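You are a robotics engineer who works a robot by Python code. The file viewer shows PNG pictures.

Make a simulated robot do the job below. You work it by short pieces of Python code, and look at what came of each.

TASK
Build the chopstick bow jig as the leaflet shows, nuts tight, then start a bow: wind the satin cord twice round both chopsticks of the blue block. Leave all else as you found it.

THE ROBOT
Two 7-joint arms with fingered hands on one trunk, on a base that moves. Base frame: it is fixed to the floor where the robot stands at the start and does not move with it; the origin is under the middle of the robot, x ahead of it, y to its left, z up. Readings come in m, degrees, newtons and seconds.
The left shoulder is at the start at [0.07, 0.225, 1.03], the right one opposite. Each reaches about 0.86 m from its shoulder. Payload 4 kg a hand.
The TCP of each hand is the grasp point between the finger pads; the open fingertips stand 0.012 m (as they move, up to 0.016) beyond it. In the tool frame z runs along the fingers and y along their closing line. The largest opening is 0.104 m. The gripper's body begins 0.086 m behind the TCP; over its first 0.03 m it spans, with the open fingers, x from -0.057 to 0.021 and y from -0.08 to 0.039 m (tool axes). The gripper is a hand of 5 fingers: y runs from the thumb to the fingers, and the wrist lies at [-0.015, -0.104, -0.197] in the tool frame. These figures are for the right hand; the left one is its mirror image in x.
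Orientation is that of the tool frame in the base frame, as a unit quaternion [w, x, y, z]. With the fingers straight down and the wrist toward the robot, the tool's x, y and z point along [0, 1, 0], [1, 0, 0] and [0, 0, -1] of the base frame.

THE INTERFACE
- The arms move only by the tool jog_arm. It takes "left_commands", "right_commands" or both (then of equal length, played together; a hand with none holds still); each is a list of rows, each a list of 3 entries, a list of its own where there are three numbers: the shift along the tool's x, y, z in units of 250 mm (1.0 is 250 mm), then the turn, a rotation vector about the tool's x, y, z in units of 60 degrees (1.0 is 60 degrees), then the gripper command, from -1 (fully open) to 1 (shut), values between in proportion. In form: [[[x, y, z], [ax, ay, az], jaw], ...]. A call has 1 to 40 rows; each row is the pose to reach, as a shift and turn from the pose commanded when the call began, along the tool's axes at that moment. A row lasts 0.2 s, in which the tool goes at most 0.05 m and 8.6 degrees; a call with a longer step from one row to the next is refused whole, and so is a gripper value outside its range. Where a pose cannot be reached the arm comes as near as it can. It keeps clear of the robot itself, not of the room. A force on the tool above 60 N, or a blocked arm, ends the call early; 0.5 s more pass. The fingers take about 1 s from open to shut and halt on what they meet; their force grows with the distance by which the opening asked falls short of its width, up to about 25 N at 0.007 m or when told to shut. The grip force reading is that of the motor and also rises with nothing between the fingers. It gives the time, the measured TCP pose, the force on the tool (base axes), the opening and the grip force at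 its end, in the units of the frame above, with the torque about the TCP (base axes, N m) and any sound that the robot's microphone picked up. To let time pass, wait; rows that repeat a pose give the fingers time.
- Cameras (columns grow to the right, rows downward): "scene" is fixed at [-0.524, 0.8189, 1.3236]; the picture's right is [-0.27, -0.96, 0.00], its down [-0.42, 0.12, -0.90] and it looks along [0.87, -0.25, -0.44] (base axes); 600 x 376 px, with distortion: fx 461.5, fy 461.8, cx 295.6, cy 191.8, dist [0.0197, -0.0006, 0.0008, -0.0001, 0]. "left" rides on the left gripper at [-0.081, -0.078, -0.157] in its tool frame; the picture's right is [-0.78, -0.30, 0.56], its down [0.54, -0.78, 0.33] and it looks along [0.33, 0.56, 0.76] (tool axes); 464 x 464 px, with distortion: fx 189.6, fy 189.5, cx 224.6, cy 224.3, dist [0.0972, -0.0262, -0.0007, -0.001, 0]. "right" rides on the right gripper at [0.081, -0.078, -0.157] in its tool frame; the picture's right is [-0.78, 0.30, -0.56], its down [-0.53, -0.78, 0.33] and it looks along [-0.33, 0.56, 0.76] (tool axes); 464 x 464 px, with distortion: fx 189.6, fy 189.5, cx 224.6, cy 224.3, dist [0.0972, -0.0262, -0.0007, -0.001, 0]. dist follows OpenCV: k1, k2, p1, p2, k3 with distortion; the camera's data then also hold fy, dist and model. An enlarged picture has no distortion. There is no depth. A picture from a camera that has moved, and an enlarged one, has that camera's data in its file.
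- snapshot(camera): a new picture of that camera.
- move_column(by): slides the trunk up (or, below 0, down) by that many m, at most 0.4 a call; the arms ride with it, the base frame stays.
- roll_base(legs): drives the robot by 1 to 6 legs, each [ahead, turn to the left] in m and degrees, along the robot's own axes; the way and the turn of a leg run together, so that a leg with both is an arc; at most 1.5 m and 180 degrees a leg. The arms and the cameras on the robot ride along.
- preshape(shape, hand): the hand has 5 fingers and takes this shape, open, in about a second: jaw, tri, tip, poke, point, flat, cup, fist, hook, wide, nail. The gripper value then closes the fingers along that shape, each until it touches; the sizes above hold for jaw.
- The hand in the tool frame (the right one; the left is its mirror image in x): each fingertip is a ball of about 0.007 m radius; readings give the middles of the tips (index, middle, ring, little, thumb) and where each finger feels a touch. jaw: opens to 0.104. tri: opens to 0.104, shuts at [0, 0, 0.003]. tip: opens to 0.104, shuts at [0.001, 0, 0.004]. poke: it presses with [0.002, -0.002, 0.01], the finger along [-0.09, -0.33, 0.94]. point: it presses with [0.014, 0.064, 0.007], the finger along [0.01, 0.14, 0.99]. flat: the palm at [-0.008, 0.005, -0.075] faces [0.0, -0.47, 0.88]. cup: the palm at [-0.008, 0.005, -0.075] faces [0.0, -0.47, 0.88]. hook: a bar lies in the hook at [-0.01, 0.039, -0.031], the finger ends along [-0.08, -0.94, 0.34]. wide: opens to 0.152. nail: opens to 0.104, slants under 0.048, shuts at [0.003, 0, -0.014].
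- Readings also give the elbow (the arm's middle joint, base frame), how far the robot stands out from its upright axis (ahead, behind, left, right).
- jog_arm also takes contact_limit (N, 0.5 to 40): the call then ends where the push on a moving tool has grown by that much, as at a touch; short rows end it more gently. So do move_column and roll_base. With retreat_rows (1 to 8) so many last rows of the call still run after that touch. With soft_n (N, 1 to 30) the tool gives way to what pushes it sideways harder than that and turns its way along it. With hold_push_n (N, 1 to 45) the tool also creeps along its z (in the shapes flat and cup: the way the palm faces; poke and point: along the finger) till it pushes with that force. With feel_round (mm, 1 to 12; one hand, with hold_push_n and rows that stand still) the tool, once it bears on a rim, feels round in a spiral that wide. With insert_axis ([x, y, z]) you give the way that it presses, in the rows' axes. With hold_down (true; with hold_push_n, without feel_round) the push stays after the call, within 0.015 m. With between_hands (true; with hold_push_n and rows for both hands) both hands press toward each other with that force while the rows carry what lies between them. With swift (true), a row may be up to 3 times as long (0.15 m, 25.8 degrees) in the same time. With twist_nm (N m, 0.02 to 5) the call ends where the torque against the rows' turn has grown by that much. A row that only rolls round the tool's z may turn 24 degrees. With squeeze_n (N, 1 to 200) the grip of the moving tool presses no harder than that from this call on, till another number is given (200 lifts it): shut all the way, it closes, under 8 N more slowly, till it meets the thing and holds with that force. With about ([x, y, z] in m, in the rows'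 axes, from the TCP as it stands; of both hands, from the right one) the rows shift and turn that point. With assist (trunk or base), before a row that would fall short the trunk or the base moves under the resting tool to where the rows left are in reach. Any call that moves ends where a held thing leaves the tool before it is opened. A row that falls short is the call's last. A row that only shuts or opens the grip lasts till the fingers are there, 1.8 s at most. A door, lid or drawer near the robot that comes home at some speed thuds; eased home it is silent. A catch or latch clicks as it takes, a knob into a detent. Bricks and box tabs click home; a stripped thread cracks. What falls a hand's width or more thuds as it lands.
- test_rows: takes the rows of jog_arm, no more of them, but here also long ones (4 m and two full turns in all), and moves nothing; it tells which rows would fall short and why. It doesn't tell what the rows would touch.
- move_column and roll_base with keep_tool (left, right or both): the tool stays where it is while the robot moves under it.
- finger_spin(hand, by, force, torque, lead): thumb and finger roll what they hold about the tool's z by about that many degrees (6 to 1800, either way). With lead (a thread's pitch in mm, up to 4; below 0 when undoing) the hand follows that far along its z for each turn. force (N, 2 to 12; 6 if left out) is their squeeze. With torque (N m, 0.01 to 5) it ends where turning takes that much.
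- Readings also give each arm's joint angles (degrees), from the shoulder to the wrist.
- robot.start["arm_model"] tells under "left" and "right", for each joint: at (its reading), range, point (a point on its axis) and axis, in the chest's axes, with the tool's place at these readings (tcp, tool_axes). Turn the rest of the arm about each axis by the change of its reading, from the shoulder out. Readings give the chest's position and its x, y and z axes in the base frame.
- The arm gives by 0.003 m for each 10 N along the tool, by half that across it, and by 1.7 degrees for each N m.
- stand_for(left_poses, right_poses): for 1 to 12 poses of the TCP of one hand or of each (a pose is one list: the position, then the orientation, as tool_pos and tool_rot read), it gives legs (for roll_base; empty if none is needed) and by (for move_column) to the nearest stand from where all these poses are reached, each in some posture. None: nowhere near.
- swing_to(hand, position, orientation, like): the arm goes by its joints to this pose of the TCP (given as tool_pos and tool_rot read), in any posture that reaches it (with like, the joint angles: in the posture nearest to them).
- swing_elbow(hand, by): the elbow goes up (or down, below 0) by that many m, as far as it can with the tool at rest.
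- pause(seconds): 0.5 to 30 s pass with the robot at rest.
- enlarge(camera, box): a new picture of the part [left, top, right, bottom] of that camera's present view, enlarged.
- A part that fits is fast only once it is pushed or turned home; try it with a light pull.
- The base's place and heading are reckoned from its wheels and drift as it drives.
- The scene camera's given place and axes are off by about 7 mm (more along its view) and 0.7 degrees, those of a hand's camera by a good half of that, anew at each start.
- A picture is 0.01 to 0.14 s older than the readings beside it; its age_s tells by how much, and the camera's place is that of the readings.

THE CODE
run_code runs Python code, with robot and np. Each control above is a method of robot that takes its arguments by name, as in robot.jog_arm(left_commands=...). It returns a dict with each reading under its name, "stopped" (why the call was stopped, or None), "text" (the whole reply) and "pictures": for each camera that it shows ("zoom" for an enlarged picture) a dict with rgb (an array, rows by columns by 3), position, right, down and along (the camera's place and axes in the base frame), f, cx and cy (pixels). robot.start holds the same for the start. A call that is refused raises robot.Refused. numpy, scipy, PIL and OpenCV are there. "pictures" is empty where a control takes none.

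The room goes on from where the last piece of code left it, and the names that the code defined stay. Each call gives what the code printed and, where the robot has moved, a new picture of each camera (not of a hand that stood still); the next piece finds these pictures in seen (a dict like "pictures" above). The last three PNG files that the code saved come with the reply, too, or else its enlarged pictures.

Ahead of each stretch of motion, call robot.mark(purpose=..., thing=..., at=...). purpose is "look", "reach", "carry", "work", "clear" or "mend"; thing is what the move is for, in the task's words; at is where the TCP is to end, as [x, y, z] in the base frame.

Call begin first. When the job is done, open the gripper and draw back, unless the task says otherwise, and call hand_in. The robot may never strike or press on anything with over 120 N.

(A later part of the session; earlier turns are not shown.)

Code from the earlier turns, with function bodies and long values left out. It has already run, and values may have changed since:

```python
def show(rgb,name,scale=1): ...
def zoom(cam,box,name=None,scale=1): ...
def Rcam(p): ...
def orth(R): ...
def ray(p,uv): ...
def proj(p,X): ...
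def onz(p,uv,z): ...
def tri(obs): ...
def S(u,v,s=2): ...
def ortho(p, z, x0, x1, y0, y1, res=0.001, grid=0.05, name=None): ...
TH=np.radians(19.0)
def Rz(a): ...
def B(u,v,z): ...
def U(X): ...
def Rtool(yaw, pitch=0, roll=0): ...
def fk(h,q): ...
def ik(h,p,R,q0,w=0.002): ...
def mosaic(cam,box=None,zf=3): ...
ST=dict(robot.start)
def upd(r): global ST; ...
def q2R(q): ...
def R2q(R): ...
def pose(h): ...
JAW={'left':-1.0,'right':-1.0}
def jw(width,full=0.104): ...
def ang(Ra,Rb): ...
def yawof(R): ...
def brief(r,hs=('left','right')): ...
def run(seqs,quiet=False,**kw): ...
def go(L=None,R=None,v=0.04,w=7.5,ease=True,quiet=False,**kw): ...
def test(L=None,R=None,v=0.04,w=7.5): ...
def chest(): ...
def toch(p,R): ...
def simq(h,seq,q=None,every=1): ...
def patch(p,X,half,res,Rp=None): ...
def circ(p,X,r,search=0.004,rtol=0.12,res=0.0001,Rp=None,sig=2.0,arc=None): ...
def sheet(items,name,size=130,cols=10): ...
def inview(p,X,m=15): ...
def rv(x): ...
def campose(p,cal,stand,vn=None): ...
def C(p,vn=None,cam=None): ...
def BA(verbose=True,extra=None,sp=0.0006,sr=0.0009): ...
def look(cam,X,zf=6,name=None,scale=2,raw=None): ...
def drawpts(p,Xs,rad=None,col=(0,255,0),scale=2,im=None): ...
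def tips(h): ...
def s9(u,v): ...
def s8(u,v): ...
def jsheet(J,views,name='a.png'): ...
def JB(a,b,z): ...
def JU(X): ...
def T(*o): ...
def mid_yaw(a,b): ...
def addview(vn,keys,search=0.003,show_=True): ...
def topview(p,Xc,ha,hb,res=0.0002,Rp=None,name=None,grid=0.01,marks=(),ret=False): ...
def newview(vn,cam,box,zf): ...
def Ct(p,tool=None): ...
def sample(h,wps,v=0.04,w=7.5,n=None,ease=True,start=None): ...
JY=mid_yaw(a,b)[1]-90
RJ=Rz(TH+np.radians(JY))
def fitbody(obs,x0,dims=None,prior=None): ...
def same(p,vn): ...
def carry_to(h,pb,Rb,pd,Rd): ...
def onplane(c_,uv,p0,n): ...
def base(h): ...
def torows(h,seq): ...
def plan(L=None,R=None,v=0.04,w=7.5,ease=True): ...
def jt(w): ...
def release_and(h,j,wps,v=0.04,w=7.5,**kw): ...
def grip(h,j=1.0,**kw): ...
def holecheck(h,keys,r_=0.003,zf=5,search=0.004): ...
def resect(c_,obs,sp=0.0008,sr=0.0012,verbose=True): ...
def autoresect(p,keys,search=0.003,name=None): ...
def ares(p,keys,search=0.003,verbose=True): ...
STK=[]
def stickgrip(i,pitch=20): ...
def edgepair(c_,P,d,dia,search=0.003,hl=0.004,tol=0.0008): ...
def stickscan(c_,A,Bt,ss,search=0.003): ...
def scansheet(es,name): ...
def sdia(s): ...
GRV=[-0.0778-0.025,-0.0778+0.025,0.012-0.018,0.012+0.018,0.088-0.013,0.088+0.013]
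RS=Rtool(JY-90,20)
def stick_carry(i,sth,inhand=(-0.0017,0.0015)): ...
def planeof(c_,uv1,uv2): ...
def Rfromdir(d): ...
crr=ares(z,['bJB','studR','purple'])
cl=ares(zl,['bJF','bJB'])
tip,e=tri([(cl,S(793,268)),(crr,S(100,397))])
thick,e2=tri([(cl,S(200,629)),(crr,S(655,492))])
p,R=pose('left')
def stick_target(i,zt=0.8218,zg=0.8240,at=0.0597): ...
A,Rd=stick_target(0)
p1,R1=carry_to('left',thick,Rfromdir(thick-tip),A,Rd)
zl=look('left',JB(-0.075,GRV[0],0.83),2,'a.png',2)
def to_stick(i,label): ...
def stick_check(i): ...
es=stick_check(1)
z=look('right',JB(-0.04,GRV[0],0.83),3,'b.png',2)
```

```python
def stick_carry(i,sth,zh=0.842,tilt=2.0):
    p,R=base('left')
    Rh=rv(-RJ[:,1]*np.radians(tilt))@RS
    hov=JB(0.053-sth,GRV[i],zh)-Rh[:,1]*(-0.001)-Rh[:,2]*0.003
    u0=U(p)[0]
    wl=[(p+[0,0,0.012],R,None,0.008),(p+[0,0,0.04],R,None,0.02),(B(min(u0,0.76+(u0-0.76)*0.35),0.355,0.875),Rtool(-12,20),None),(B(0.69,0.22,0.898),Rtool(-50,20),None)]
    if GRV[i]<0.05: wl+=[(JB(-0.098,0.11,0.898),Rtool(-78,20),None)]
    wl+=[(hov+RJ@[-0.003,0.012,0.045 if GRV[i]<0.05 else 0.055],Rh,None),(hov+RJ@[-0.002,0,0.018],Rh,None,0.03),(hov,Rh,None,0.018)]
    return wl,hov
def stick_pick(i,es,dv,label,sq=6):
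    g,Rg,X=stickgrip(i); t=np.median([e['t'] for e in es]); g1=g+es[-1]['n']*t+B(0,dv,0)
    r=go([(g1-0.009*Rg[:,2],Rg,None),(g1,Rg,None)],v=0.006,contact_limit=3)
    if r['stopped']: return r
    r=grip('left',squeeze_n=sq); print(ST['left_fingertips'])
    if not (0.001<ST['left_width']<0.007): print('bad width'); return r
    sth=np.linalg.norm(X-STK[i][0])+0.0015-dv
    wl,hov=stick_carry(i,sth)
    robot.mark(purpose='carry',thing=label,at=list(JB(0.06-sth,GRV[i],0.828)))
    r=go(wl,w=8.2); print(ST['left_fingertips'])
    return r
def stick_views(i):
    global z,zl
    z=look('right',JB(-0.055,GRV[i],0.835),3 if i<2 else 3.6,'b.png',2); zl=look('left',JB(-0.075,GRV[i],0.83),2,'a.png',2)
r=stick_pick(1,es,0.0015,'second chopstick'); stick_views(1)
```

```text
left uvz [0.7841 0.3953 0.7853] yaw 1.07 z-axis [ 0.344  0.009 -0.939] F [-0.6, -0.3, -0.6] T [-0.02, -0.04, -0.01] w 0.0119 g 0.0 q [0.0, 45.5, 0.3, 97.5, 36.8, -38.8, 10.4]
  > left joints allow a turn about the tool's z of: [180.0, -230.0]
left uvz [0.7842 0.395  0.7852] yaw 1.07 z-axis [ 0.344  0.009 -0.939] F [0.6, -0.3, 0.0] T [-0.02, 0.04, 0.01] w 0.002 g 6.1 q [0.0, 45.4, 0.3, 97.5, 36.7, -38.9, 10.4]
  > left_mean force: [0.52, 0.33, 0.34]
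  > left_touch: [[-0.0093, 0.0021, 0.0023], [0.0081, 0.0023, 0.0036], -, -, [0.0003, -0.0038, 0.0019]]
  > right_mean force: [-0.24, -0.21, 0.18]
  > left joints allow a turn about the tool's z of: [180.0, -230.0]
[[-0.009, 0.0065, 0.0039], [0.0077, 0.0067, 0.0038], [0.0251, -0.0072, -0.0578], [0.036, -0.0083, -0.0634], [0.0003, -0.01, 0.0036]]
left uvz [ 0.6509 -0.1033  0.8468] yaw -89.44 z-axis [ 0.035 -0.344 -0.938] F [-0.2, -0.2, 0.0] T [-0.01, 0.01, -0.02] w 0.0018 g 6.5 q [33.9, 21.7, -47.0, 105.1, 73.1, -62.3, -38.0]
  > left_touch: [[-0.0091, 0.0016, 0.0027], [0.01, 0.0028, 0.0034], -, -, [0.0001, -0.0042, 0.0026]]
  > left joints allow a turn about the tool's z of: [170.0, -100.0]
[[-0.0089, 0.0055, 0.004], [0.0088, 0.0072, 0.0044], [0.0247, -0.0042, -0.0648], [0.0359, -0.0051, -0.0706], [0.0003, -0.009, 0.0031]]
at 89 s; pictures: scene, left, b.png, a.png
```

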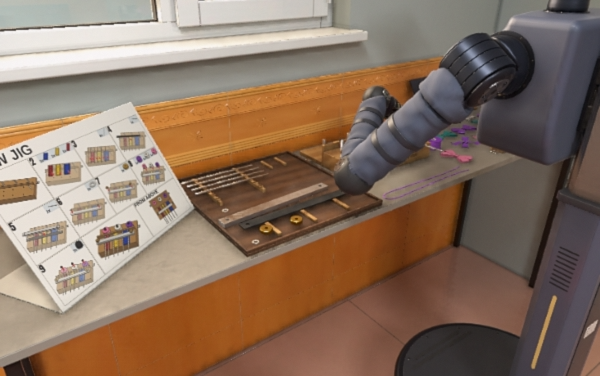

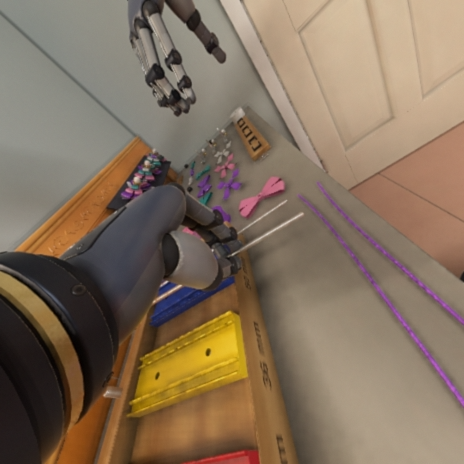

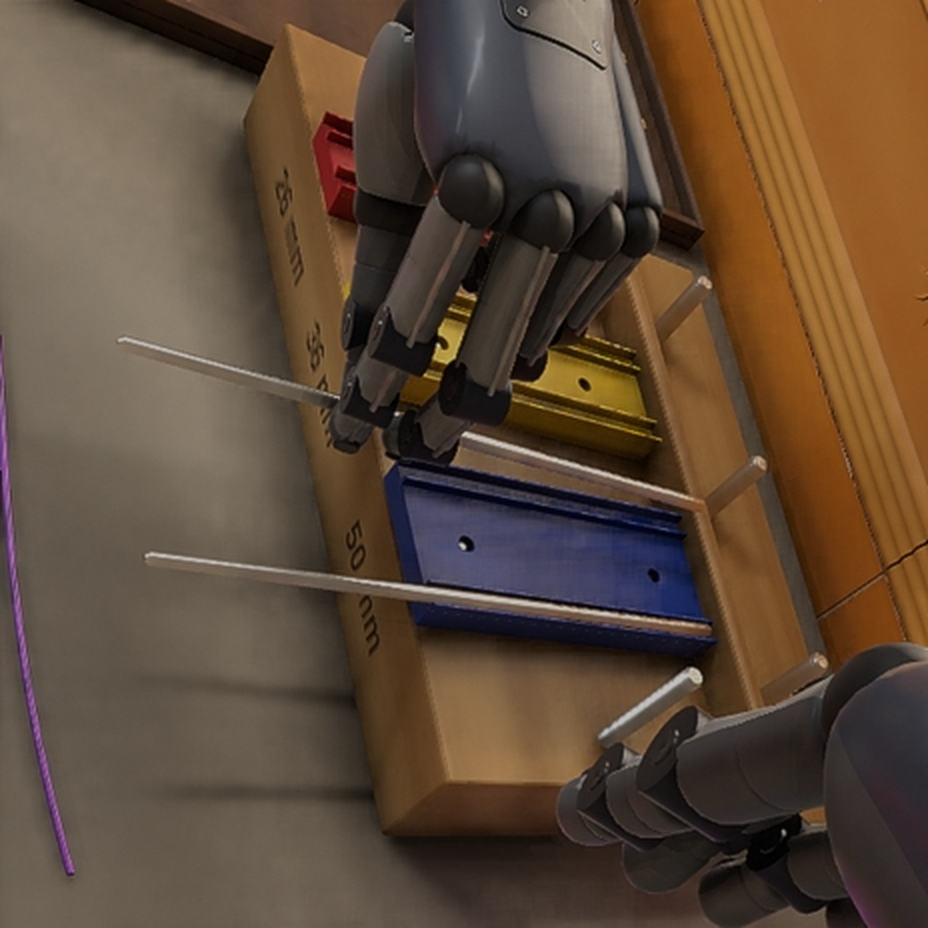

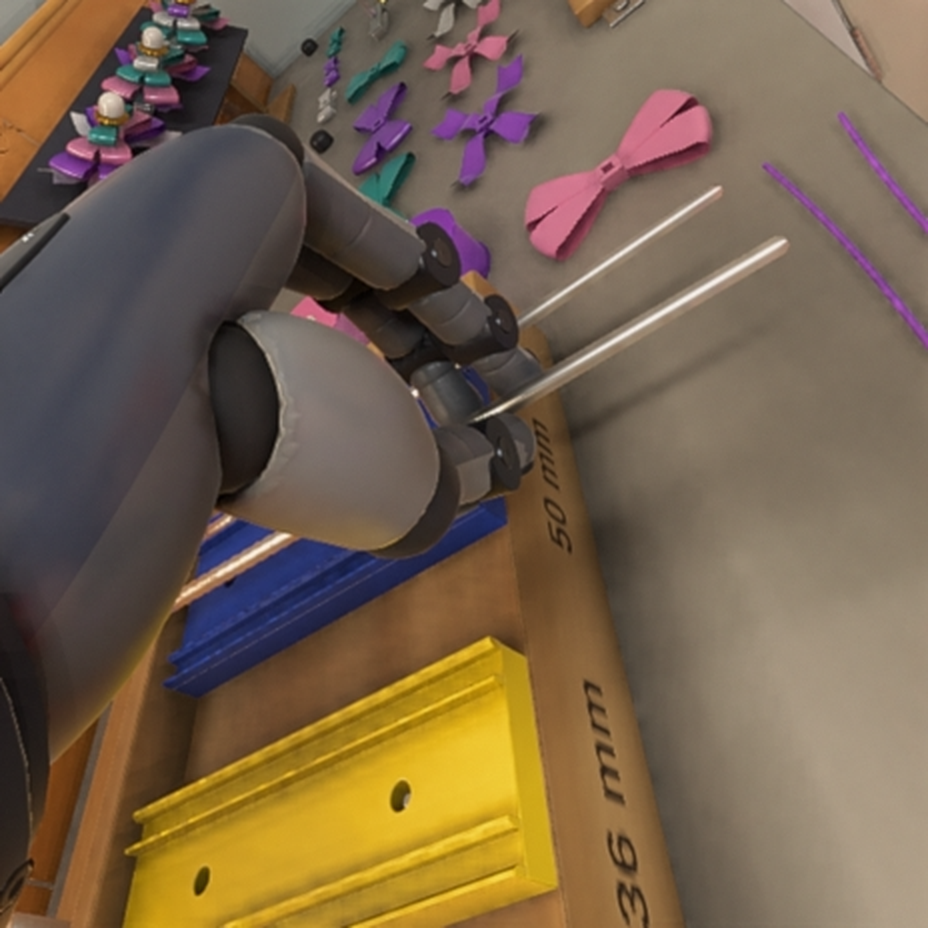

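```python
def stick_meas(lt,lp,rt,rth,kl,kr):
    global cl,crr
    crr=ares(z,kr); cl=ares(zl,kl)
    tip,e=tri([(cl,S(*lt)),(crr,S(*rt))])
    o1,n1=planeof(cl,S(*lt),S(*lp)); o_,d_=ray(crr,S(*rth)); thick=o_+d_*((o1-o_)@n1)/(d_@n1)
    p,R=pose('left'); print('tip',JU(tip),'thick',JU(thick),'len',np.linalg.norm(tip-thick),e[0]); print('in tool',R.T@(tip-p),R.T@(thick-p))
    return tip,thick
tip,thick=stick_meas((786,243),(180,602),(119,342),(704,505),['yJF','yJB'],['bJF','bJB','studR','yJB'])
print('stick0 tip',JU(tri([(cl,S(720,190)),(crr,S(146,558))])[0]))
```

```text
resect shift [-0.26  0.02  0.17] [ 0.02  0.04 -0.01] res [-0.04 -0.43 -0.3   0.    0.16  0.26  0.15  0.08]
resect shift [-1.02 -0.03 -0.59] [0.   0.03 0.01] res [ 0.16 -0.12 -0.06  0.12]
tip [-0.1772 -0.049   0.8446] thick [ 0.0526 -0.0574  0.8432] len 0.2299677770962383 3.202409474453435e-05
in tool [-0.0804 -0.0039 -0.0016] [0.1493 0.0011 0.0089]
stick0 tip [-0.1705 -0.1046  0.8226]
at 89 s; pictures: none, as the robot has not moved
```

```python
def stick_lay(i,tip,thick):
    Rs=Rfromdir(thick-tip); A,Rd=stick_target(i,at=0.0602)
    A0,Rd0=stick_target(i,0.8305,0.8325,0.056); A1,Rd1=stick_target(i,0.8235,0.827,0.057)
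    w=[carry_to('left',thick,Rs,a_,r_) for a_,r_ in ((A0,Rd0),(A1,Rd1),(A,Rd))]
    r=go([(w[0][0],w[0][1],None,0.005),(w[1][0],w[1][1],None,0.004),(w[2][0],w[2][1],None,0.004)],w=2.5,contact_limit=3)
    return r
r=stick_lay(1,tip,thick); stick_views(1)
```

```text
left uvz [ 0.6579 -0.1045  0.8271] yaw -86.99 z-axis [ 0.042 -0.34  -0.939] F [0.0, 1.4, 0.4] T [0.0, 0.0, -0.01] w 0.0024 g 5.8 q [32.7, 21.2, -47.5, 102.6, 71.6, -60.2, -38.8]
  > left_touch: [[-0.0093, 0.0008, 0.0017], [0.01, 0.0024, 0.0029], -, -, [-0.0001, -0.0043, 0.0027]]
  > left joints allow a turn about the tool's z of: [170.0, -90.0]
at 91 s; pictures: scene, left, b.png, a.png
```

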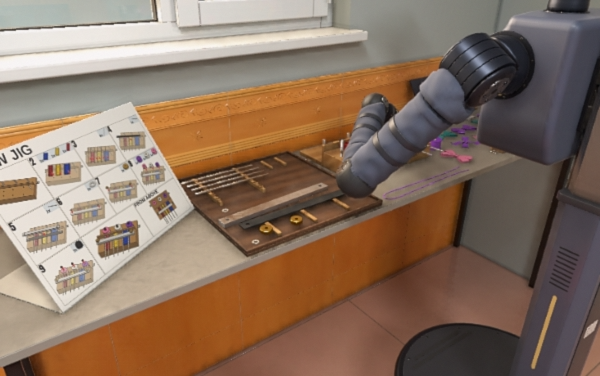

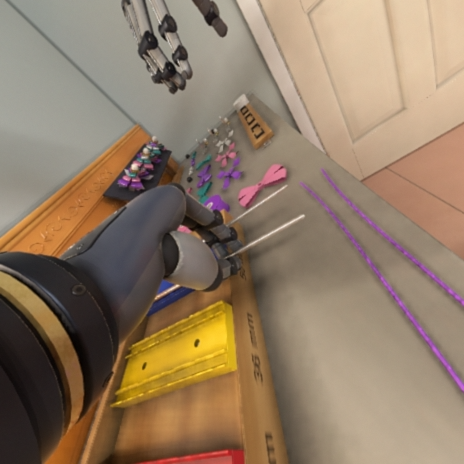

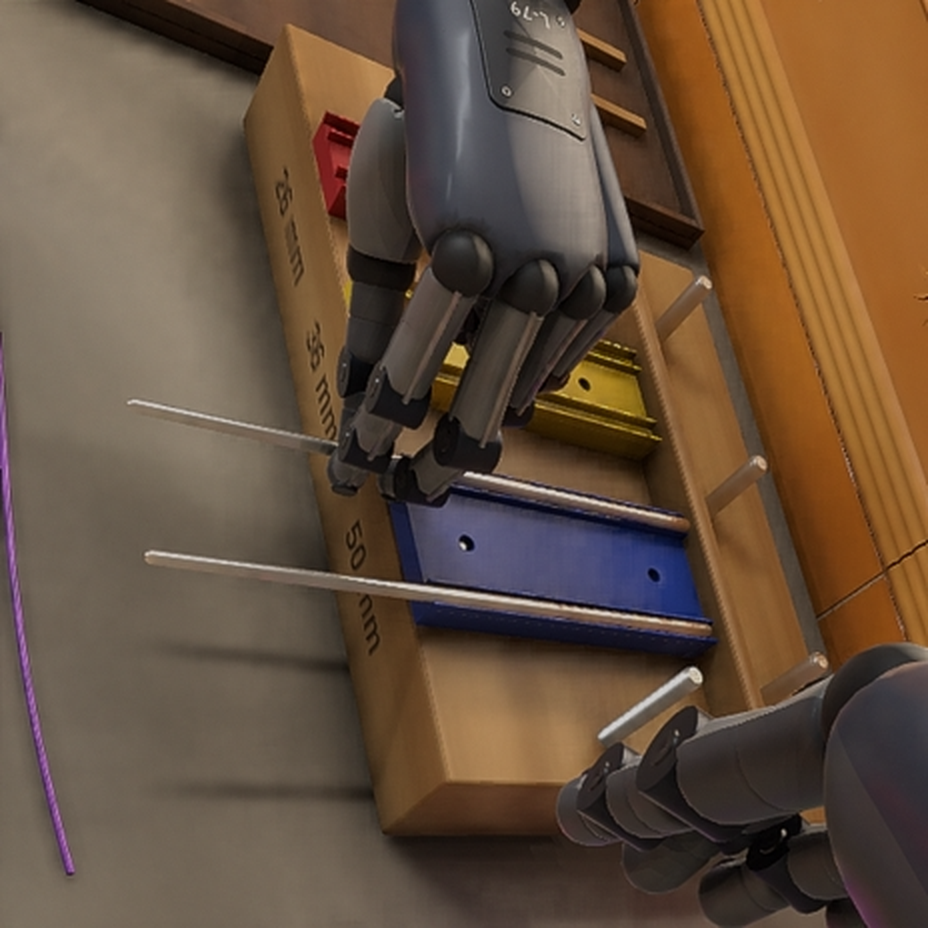

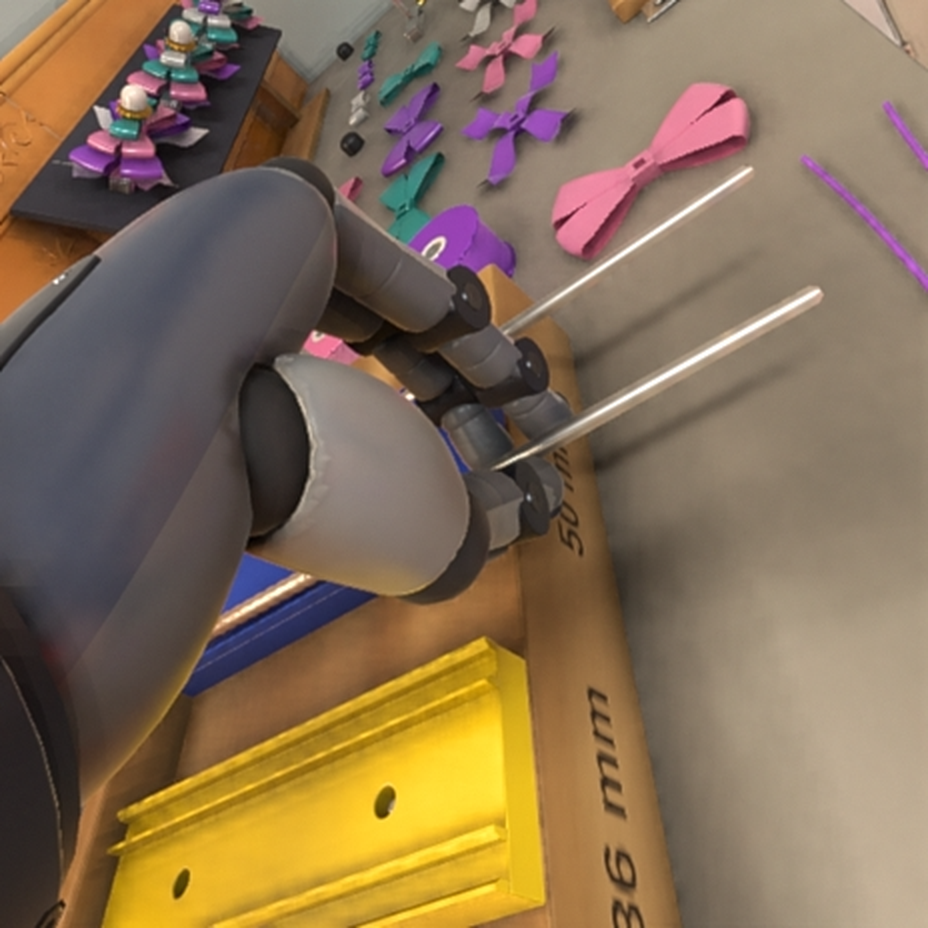

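```python
def seated(i,tip,thick):
    t,k=JU(tip),JU(thick); f=k+(t-k)*(k[0]+0.075)/(k[0]-t[0]); print('at block front',f)
    return abs(k[1]-GRV[i])<0.002 and k[2]<0.8242 and abs(f[1]-GRV[i])<0.002 and f[2]<0.8275 and k[0]>0.057
tip,thick=stick_meas((819,293),(215,628),(128,403),(688,526),['yJF','yJB'],['bJF','bJB','studR','yJB'])
if seated(1,tip,thick):
    r=to_stick(2,'third chopstick'); es=stick_check(2); z=look('right',JB(-0.055,GRV[1],0.83),3,'b.png',2)
```

```text
resect shift [-0.17  0.06  0.07] [ 0.01  0.03 -0.02] res [-0.04 -0.34 -0.35 -0.05  0.15  0.22  0.19  0.12]
resect shift [-0.22  1.43  0.7 ] [ 0.02 -0.02  0.05] res [ 0.18 -0.17 -0.24  0.22]
tip [-0.1687 -0.0514  0.8232] thick [ 0.0602 -0.0547  0.8257] len 0.22896907127717217 0.0003809571641155495
in tool [-0.0787 -0.0067 -0.0003] [0.1499 0.004  0.0066]
at block front [-0.075  -0.0528  0.8242]
at 91 s; pictures: none, as the robot has not moved
```

```python
def stick_fix(i,tip,thick):
    A,Rd=stick_target(i,0.8215,0.8236,at=0.0602); p1,R1=carry_to('left',thick,Rfromdir(thick-tip),A,Rd)
    return run({'left':[(p1,R1,JAW['left'])]})
r=stick_fix(1,tip,thick)
z=look('right',JB(0.0,GRV[1],0.83),6,'c.png',2); crr=ares(z,['bJF','bJB','yJB'],verbose=False)
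es=stickscan(crr,JB(0.0602,GRV[1],0.8226),JB(-0.169,GRV[1],0.8226),[0.008,0.02,0.04,0.07]); print([(round(e['t']*1e3,1),round(e['w']*1e3,1)) for e in es])
r=to_stick(2,'third chopstick'); es=stick_check(2); z=look('right',JB(-0.055,GRV[1],0.83),3,'b.png',2)
```

```text
left uvz [ 0.6588 -0.1048  0.8256] yaw -85.41 z-axis [ 0.024 -0.342 -0.939] F [-1.2, -0.1, -0.4] T [-0.02, -0.02, 0.01] w 0.0024 g 6.5 q [32.6, 21.0, -47.2, 102.2, 71.7, -60.2, -37.4]
  > left_touch: [[-0.0088, 0.0005, 0.0019], [0.011, 0.0029, 0.0038], -, -, [-0.0003, -0.0036, 0.0014]]
  > left joints allow a turn about the tool's z of: [160.0, -90.0]
[(np.float64(-0.1), np.float64(5.9)), (np.float64(-0.1), np.float64(5.9)), (np.float64(-0.1), np.float64(5.9)), (np.float64(-0.0), np.float64(5.9))]
left uvz [0.8061 0.392  0.8024] yaw 0.98 z-axis [ 0.34   0.008 -0.94 ] F [-0.1, 0.3, 0.1] T [0.02, 0.01, 0.02] w 0.0116 g 0.1 q [6.2, 45.6, -2.7, 95.2, 37.4, -41.4, 10.3]
  > left joints allow a turn about the tool's z of: [180.0, -220.0]
t mm [(12, np.float64(-0.1), np.float64(5.4)), (20, np.float64(-0.2), np.float64(5.0)), (60, np.float64(-0.2), np.float64(5.0)), (185, np.float64(-0.5), np.float64(4.8)), (200, np.float64(-0.5), np.float64(4.6)), (215, np.float64(-0.5), np.float64(4.3))] [0.7193 0.0157 0.6945]
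at 96 s; pictures: scene, left, c.png, a.png, b.png
```

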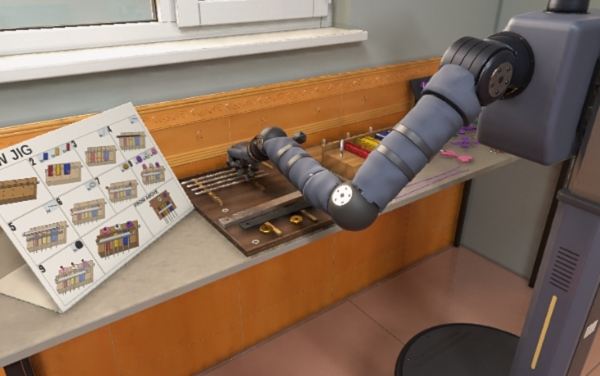

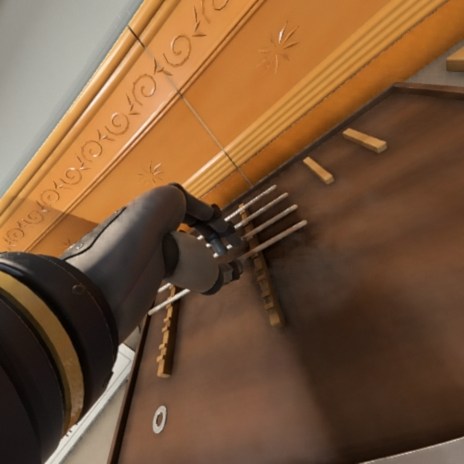

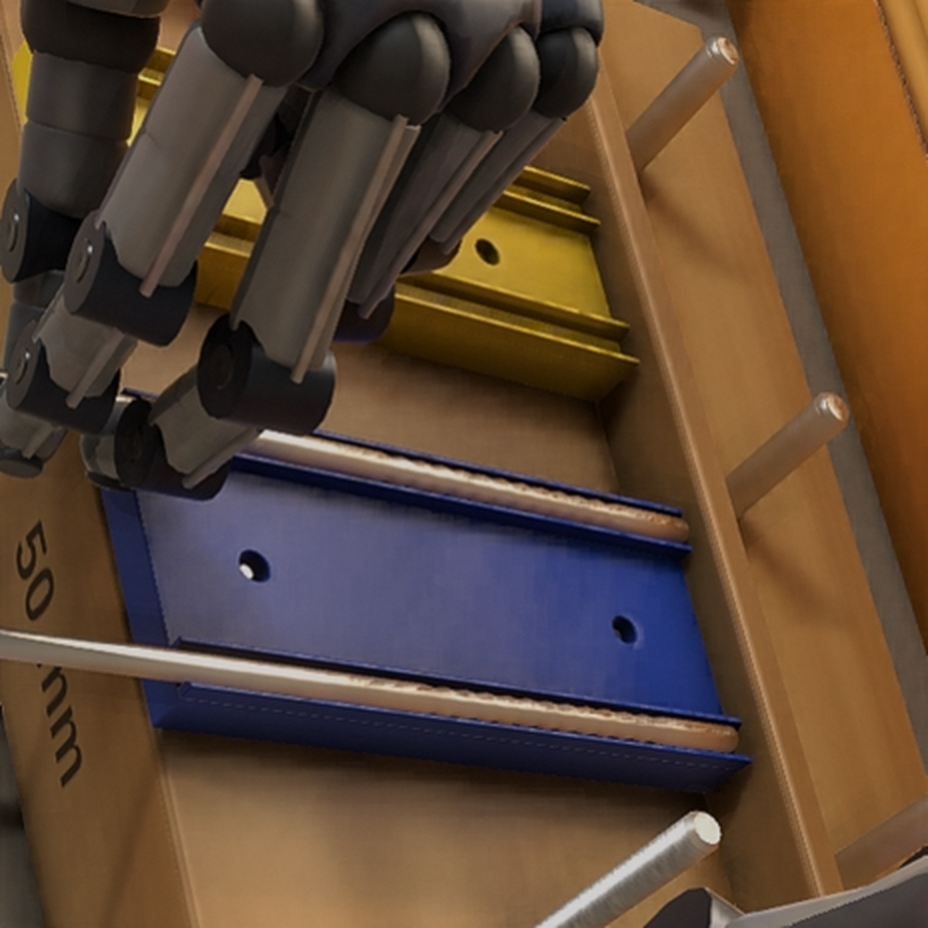

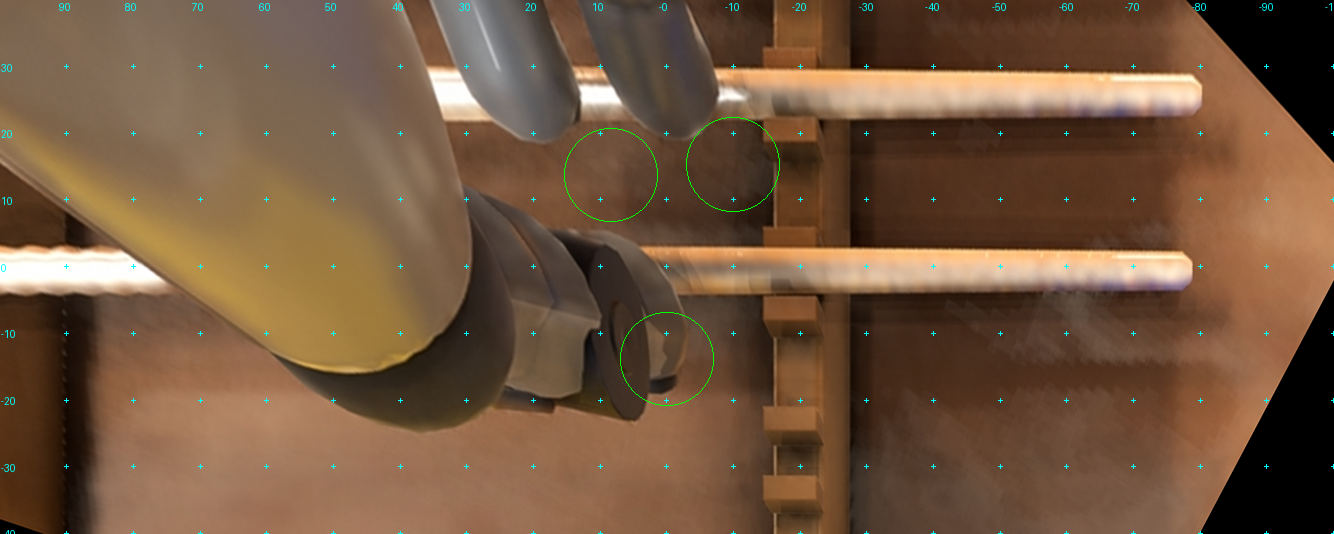

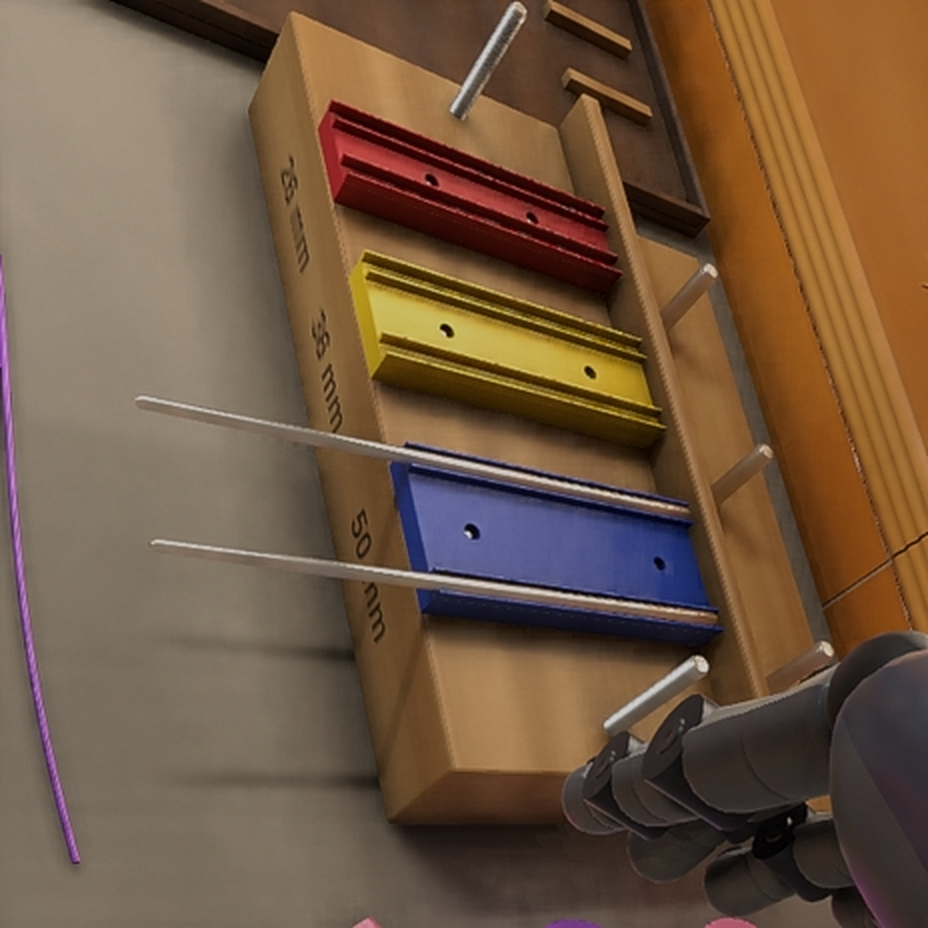

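```python
RS=Rtool(JY-90+1.5,20)
r=stick_pick(2,es,0.0017,'third chopstick'); stick_views(2)
```

```text
left uvz [0.8113 0.3931 0.7856] yaw 1.40 z-axis [ 0.346  0.004 -0.938] F [-0.6, 0.0, -0.3] T [0.01, -0.03, 0.02] w 0.0116 g 0.0 q [6.8, 44.3, -3.7, 92.1, 37.0, -38.9, 9.2]
  > left joints allow a turn about the tool's z of: [170.0, -210.0]
left uvz [0.8115 0.3928 0.7861] yaw 1.40 z-axis [ 0.346  0.004 -0.938] F [0.3, -0.2, -0.1] T [0.0, 0.0, 0.01] w 0.0027 g 5.8 q [6.9, 44.2, -3.7, 92.2, 37.0, -39.0, 9.3]
  > left_mean force: [0.07, -0.1, -0.03]
  > left_touch: [[-0.009, 0.0024, 0.004], [0.0093, 0.0014, 0.0039], -, -, [0.0007, -0.0034, 0.0024]]
  > right_mean force: [-0.06, 0.04, 0.1]
  > left joints allow a turn about the tool's z of: [170.0, -210.0]
[[-0.0087, 0.0073, 0.0037], [0.0092, 0.008, 0.0044], [0.0252, -0.0071, -0.0591], [0.0358, -0.0065, -0.0668], [-0.0003, -0.0088, 0.0024]]
left uvz [ 0.6506 -0.0548  0.8439] yaw -87.93 z-axis [ 0.046 -0.339 -0.94 ] F [-0.4, -0.2, 0.3] T [0.02, -0.03, 0.03] w 0.0026 g 5.9 q [30.9, 28.0, -42.8, 108.4, 76.9, -62.8, -40.8]
  > left_touch: [[-0.0088, 0.0014, 0.003], [0.0097, 0.0024, 0.0039], -, -, [0.0005, -0.0028, 0.0032]]
  > left joints allow a turn about the tool's z of: [170.0, -110.0]
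[[-0.0087, 0.0073, 0.0037], [0.0077, 0.0074, 0.0041], [0.0256, -0.0052, -0.0666], [0.0363, -0.0059, -0.0705], [-0.0007, -0.0091, 0.0037]]
at 103 s; pictures: scene, left, b.png, a.png
```

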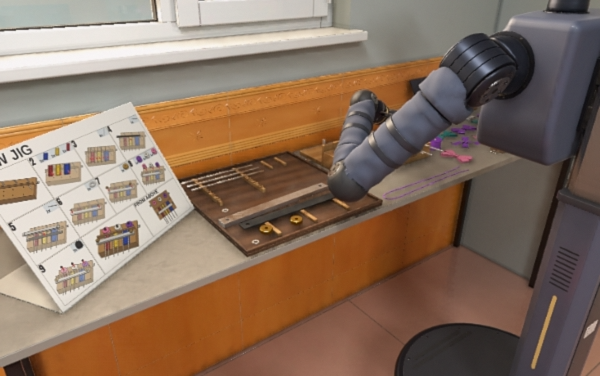

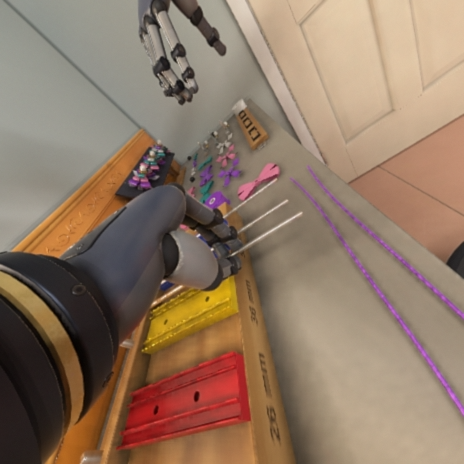

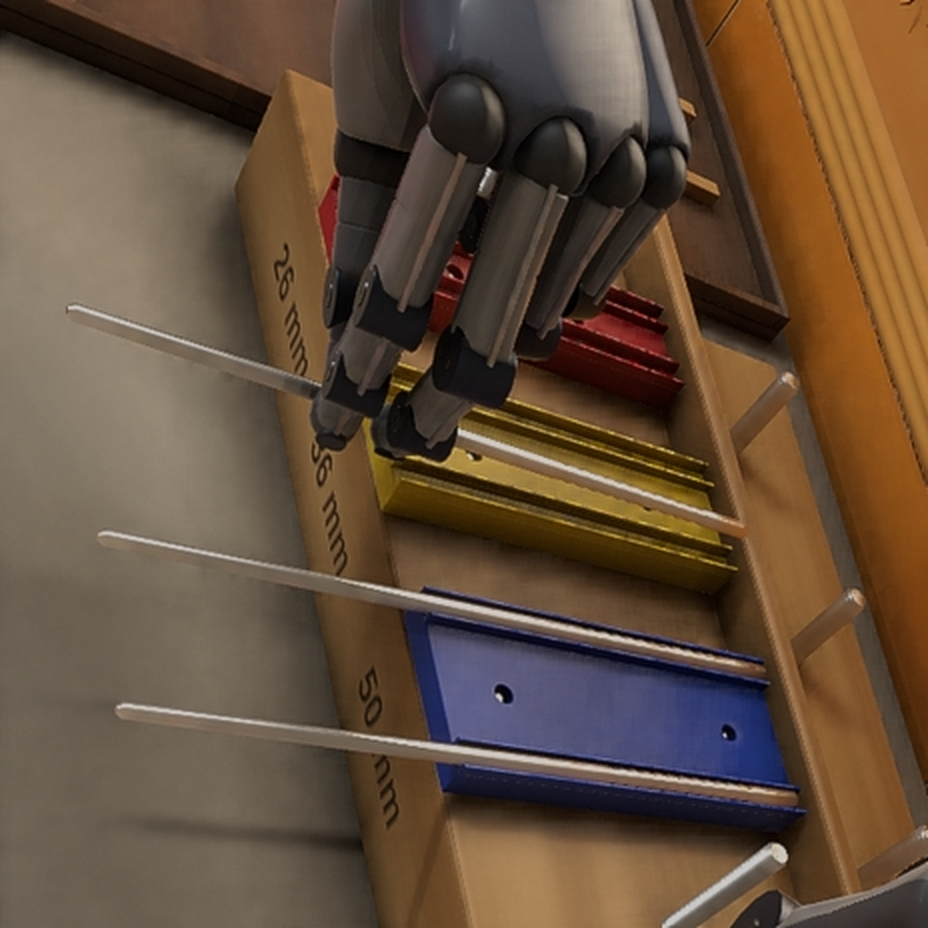

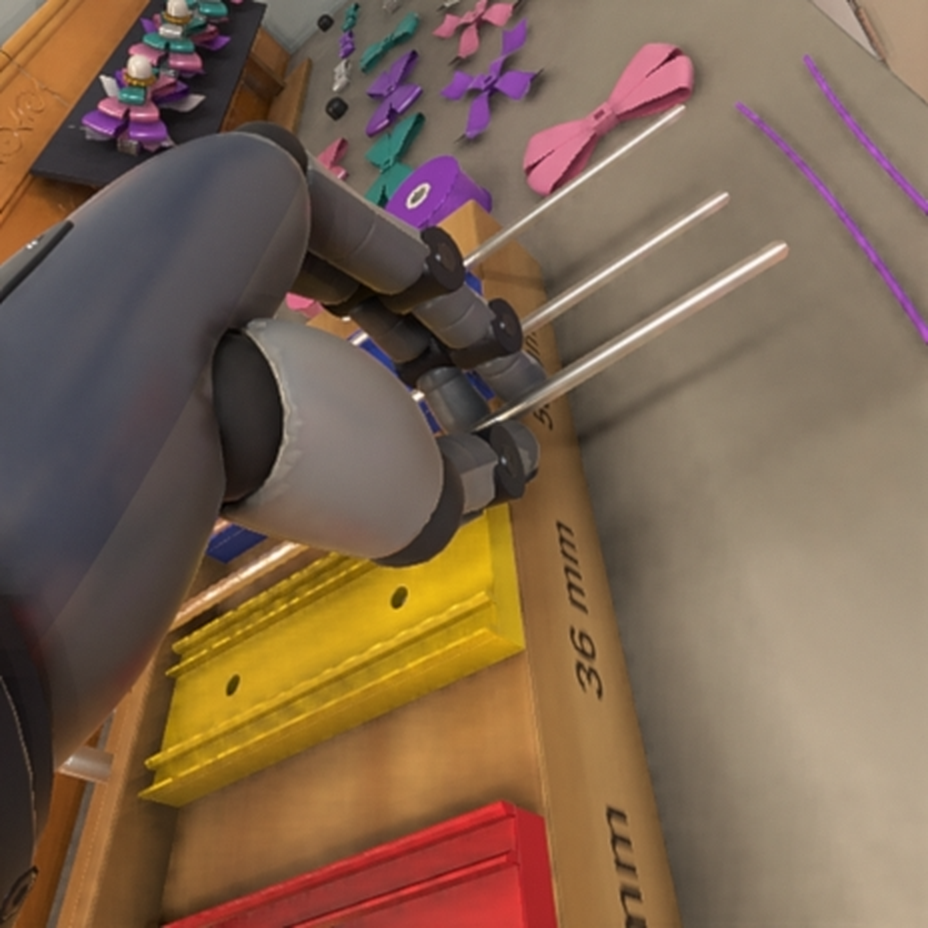

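```python
def stick_lay(i,tip,thick,bias=0.0012):
    Rs=Rfromdir(thick-tip); w=[]
    for zt,zg,at in ((0.8305,0.8325,0.056),(0.8235,0.827,0.057),(0.8215,0.8238,0.0602)):
        A=JB(at,GRV[i]+bias,zt); G=JB(-0.088,GRV[i],zg); w.append(carry_to('left',thick,Rs,A,Rfromdir(A-G)))
    return go([(w[0][0],w[0][1],None,0.005),(w[1][0],w[1][1],None,0.004),(w[2][0],w[2][1],None,0.004)],w=2.5,contact_limit=3)
tip,thick=stick_meas((785,248),(185,613),(68,310),(745,531),['yJF','yJB'],['bJF','bJB','studR'])
if abs(np.linalg.norm(tip-thick)-0.2295)<0.003: r=stick_lay(2,tip,thick); stick_views(2)
```

```text
resect shift [-0.29 -0.03  0.17] [0.01 0.03 0.01] res [ 0.02 -0.2  -0.16 -0.05  0.12  0.24]
resect shift [-0.41  0.92 -0.25] [0.02 0.01 0.03] res [ 0.11 -0.1  -0.08  0.18]
tip [-0.175  -0.0038  0.8418] thick [ 0.0533 -0.0068  0.8381] len 0.2282790951820754 0.0003502796814483237
in tool [-0.0788 -0.0028 -0.0014] [0.1491 0.0021 0.0119]
left uvz [ 0.6566 -0.0552  0.8283] yaw -86.89 z-axis [ 0.055 -0.339 -0.939] F [-0.8, 0.3, 0.1] T [0.02, 0.01, -0.01] w 0.0026 g 5.8 q [29.8, 27.7, -43.1, 106.2, 76.4, -61.2, -42.7]
  > left_touch: [[-0.0085, 0.0007, 0.0033], [0.0096, 0.0019, 0.0045], -, -, [-0.0006, -0.0035, 0.0026]]
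  > left joints allow a turn about the tool's z of: [170.0, -110.0]
at 105 s; pictures: scene, left, b.png, a.png
```

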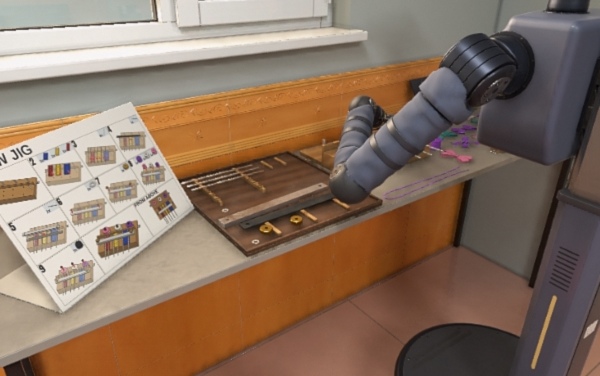

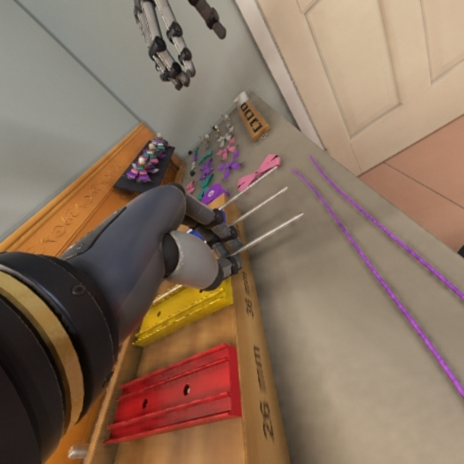

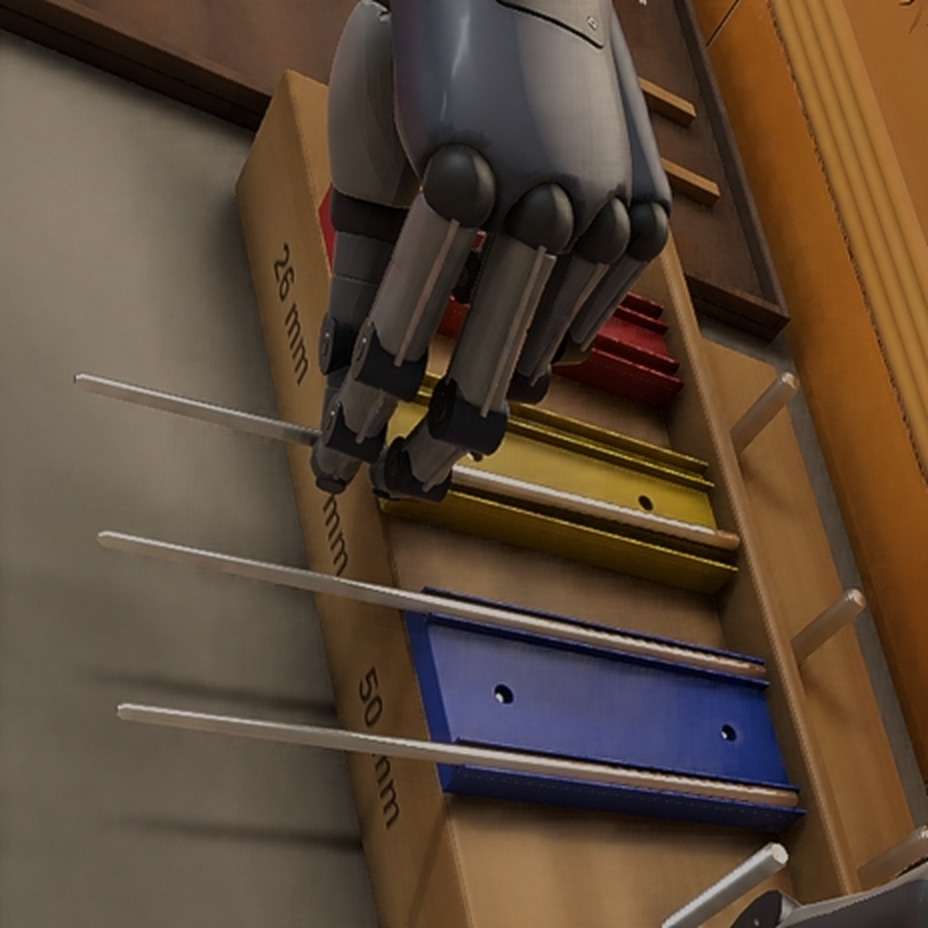

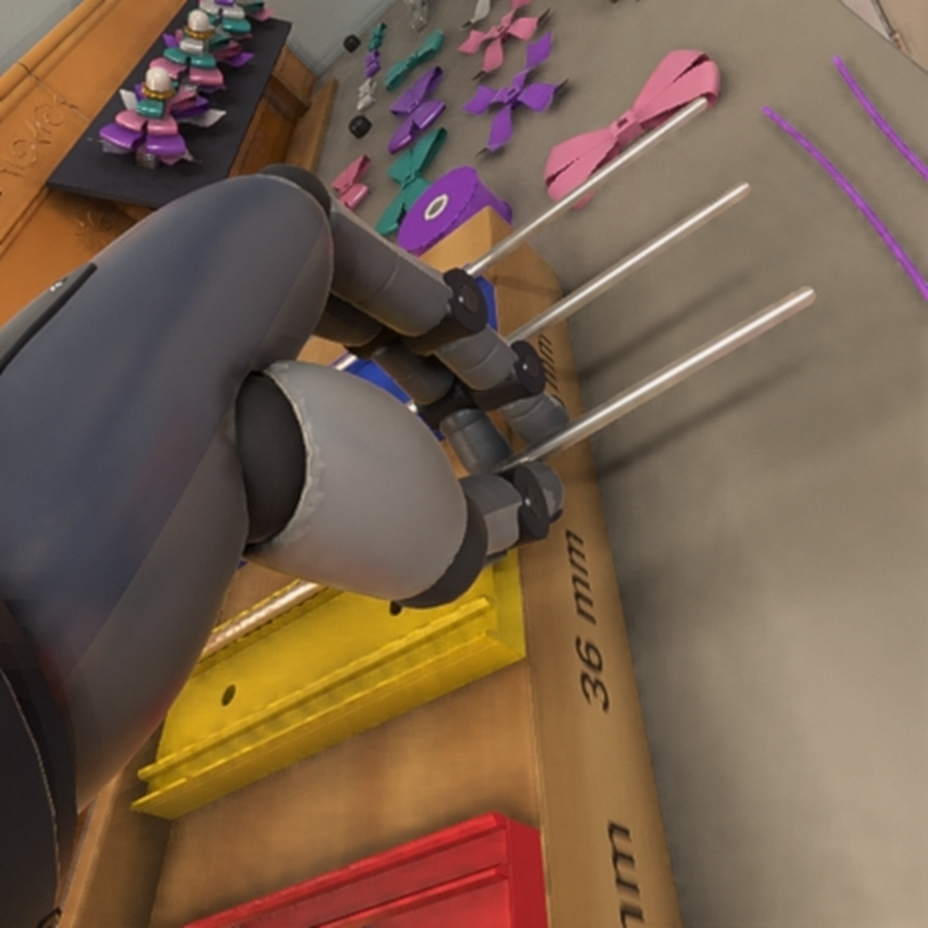

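```python
tip,thick=stick_meas((812,293),(208,647),(76,378),(738,542),['yJB'],['bJF','bJB','studR','yJB']); print(seated(2,tip,thick))
z6=look('right',JB(0.0,GRV[2],0.83),6,'c.png',2)
```

```text
resect shift [-0.29  0.11  0.03] [ 0.01  0.03 -0.01] res [-0.1  -0.27 -0.17 -0.12  0.08  0.2   0.16  0.16]
resect shift [0.21 1.15 0.11] [ 0.02 -0.01  0.03] res [-0.04  0.07]
tip [-0.168  -0.0059  0.8234] thick [ 0.0606 -0.0018  0.8277] len 0.22875174312924126 0.0006225490807430383
in tool [-0.0779 -0.0036  0.001 ] [0.1507 0.0012 0.0066]
at block front [-0.075  -0.0042  0.8252]
False
at 105 s; pictures: c.png
```

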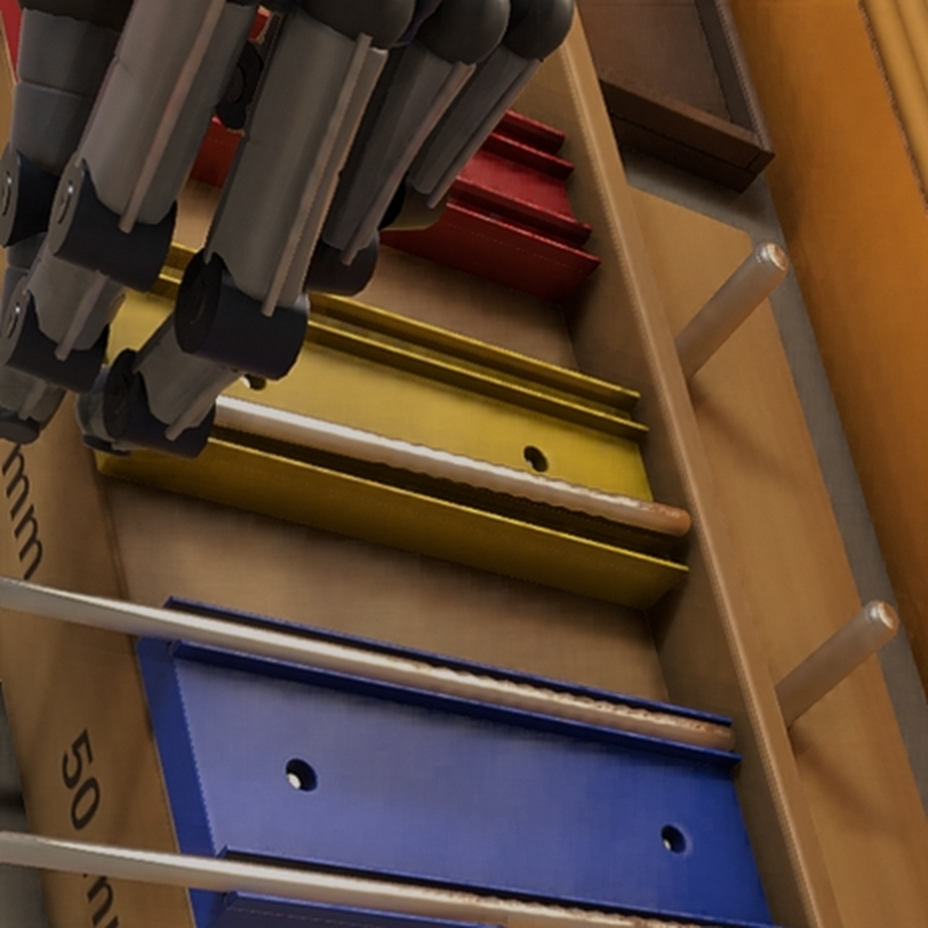

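```python
def stick_fix(i,tip,thick):
    Rs=Rfromdir(thick-tip); k=JU(thick)
    A0,Rd0=stick_target(i,max(k[2]-0.001,0.8215),0.8245,at=0.0592); A,Rd=stick_target(i,0.8215,0.8233,at=0.0600)
    return run({'left':[(*carry_to('left',thick,Rs,A0,Rd0),JAW['left']),(*carry_to('left',thick,Rs,A,Rd),JAW['left'])]})
def groove_check(i,keys,name='c.png'):
    z6=look('right',JB(0.0,GRV[i],0.83),6,name,2); c_=ares(z6,keys,verbose=False)
    es=stickscan(c_,JB(0.0602,GRV[i],0.8226),JB(-0.169,GRV[i],0.8226),[0.008,0.02,0.04,0.07],search=0.005); print([(round(e['t']*1e3,1),round(e['w']*1e3,1)) for e in es]); return es
r=stick_fix(2,tip,thick); es=groove_check(2,['bJF','bJB','yJB'])
```

```text
left uvz [ 0.6578 -0.0569  0.8266] yaw -87.15 z-axis [ 0.021 -0.341 -0.94 ] F [-0.2, 0.2, 0.3] T [0.02, -0.04, -0.02] w 0.0026 g 6.4 q [30.7, 26.9, -43.3, 104.4, 78.1, -62.5, -43.2]
  > left_touch: [[-0.0094, 0.0017, 0.0033], [0.0084, 0.0016, 0.0038], -, -, [-0.0012, -0.0026, 0.0023]]
  > left joints allow a turn about the tool's z of: [160.0, -110.0]
[(np.float64(-0.3), np.float64(5.6)), (np.float64(-0.3), np.float64(5.4)), (np.float64(-0.1), np.float64(5.2)), (np.float64(-0.1), np.float64(5.2))]
at 106 s; pictures: scene, c.png
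```

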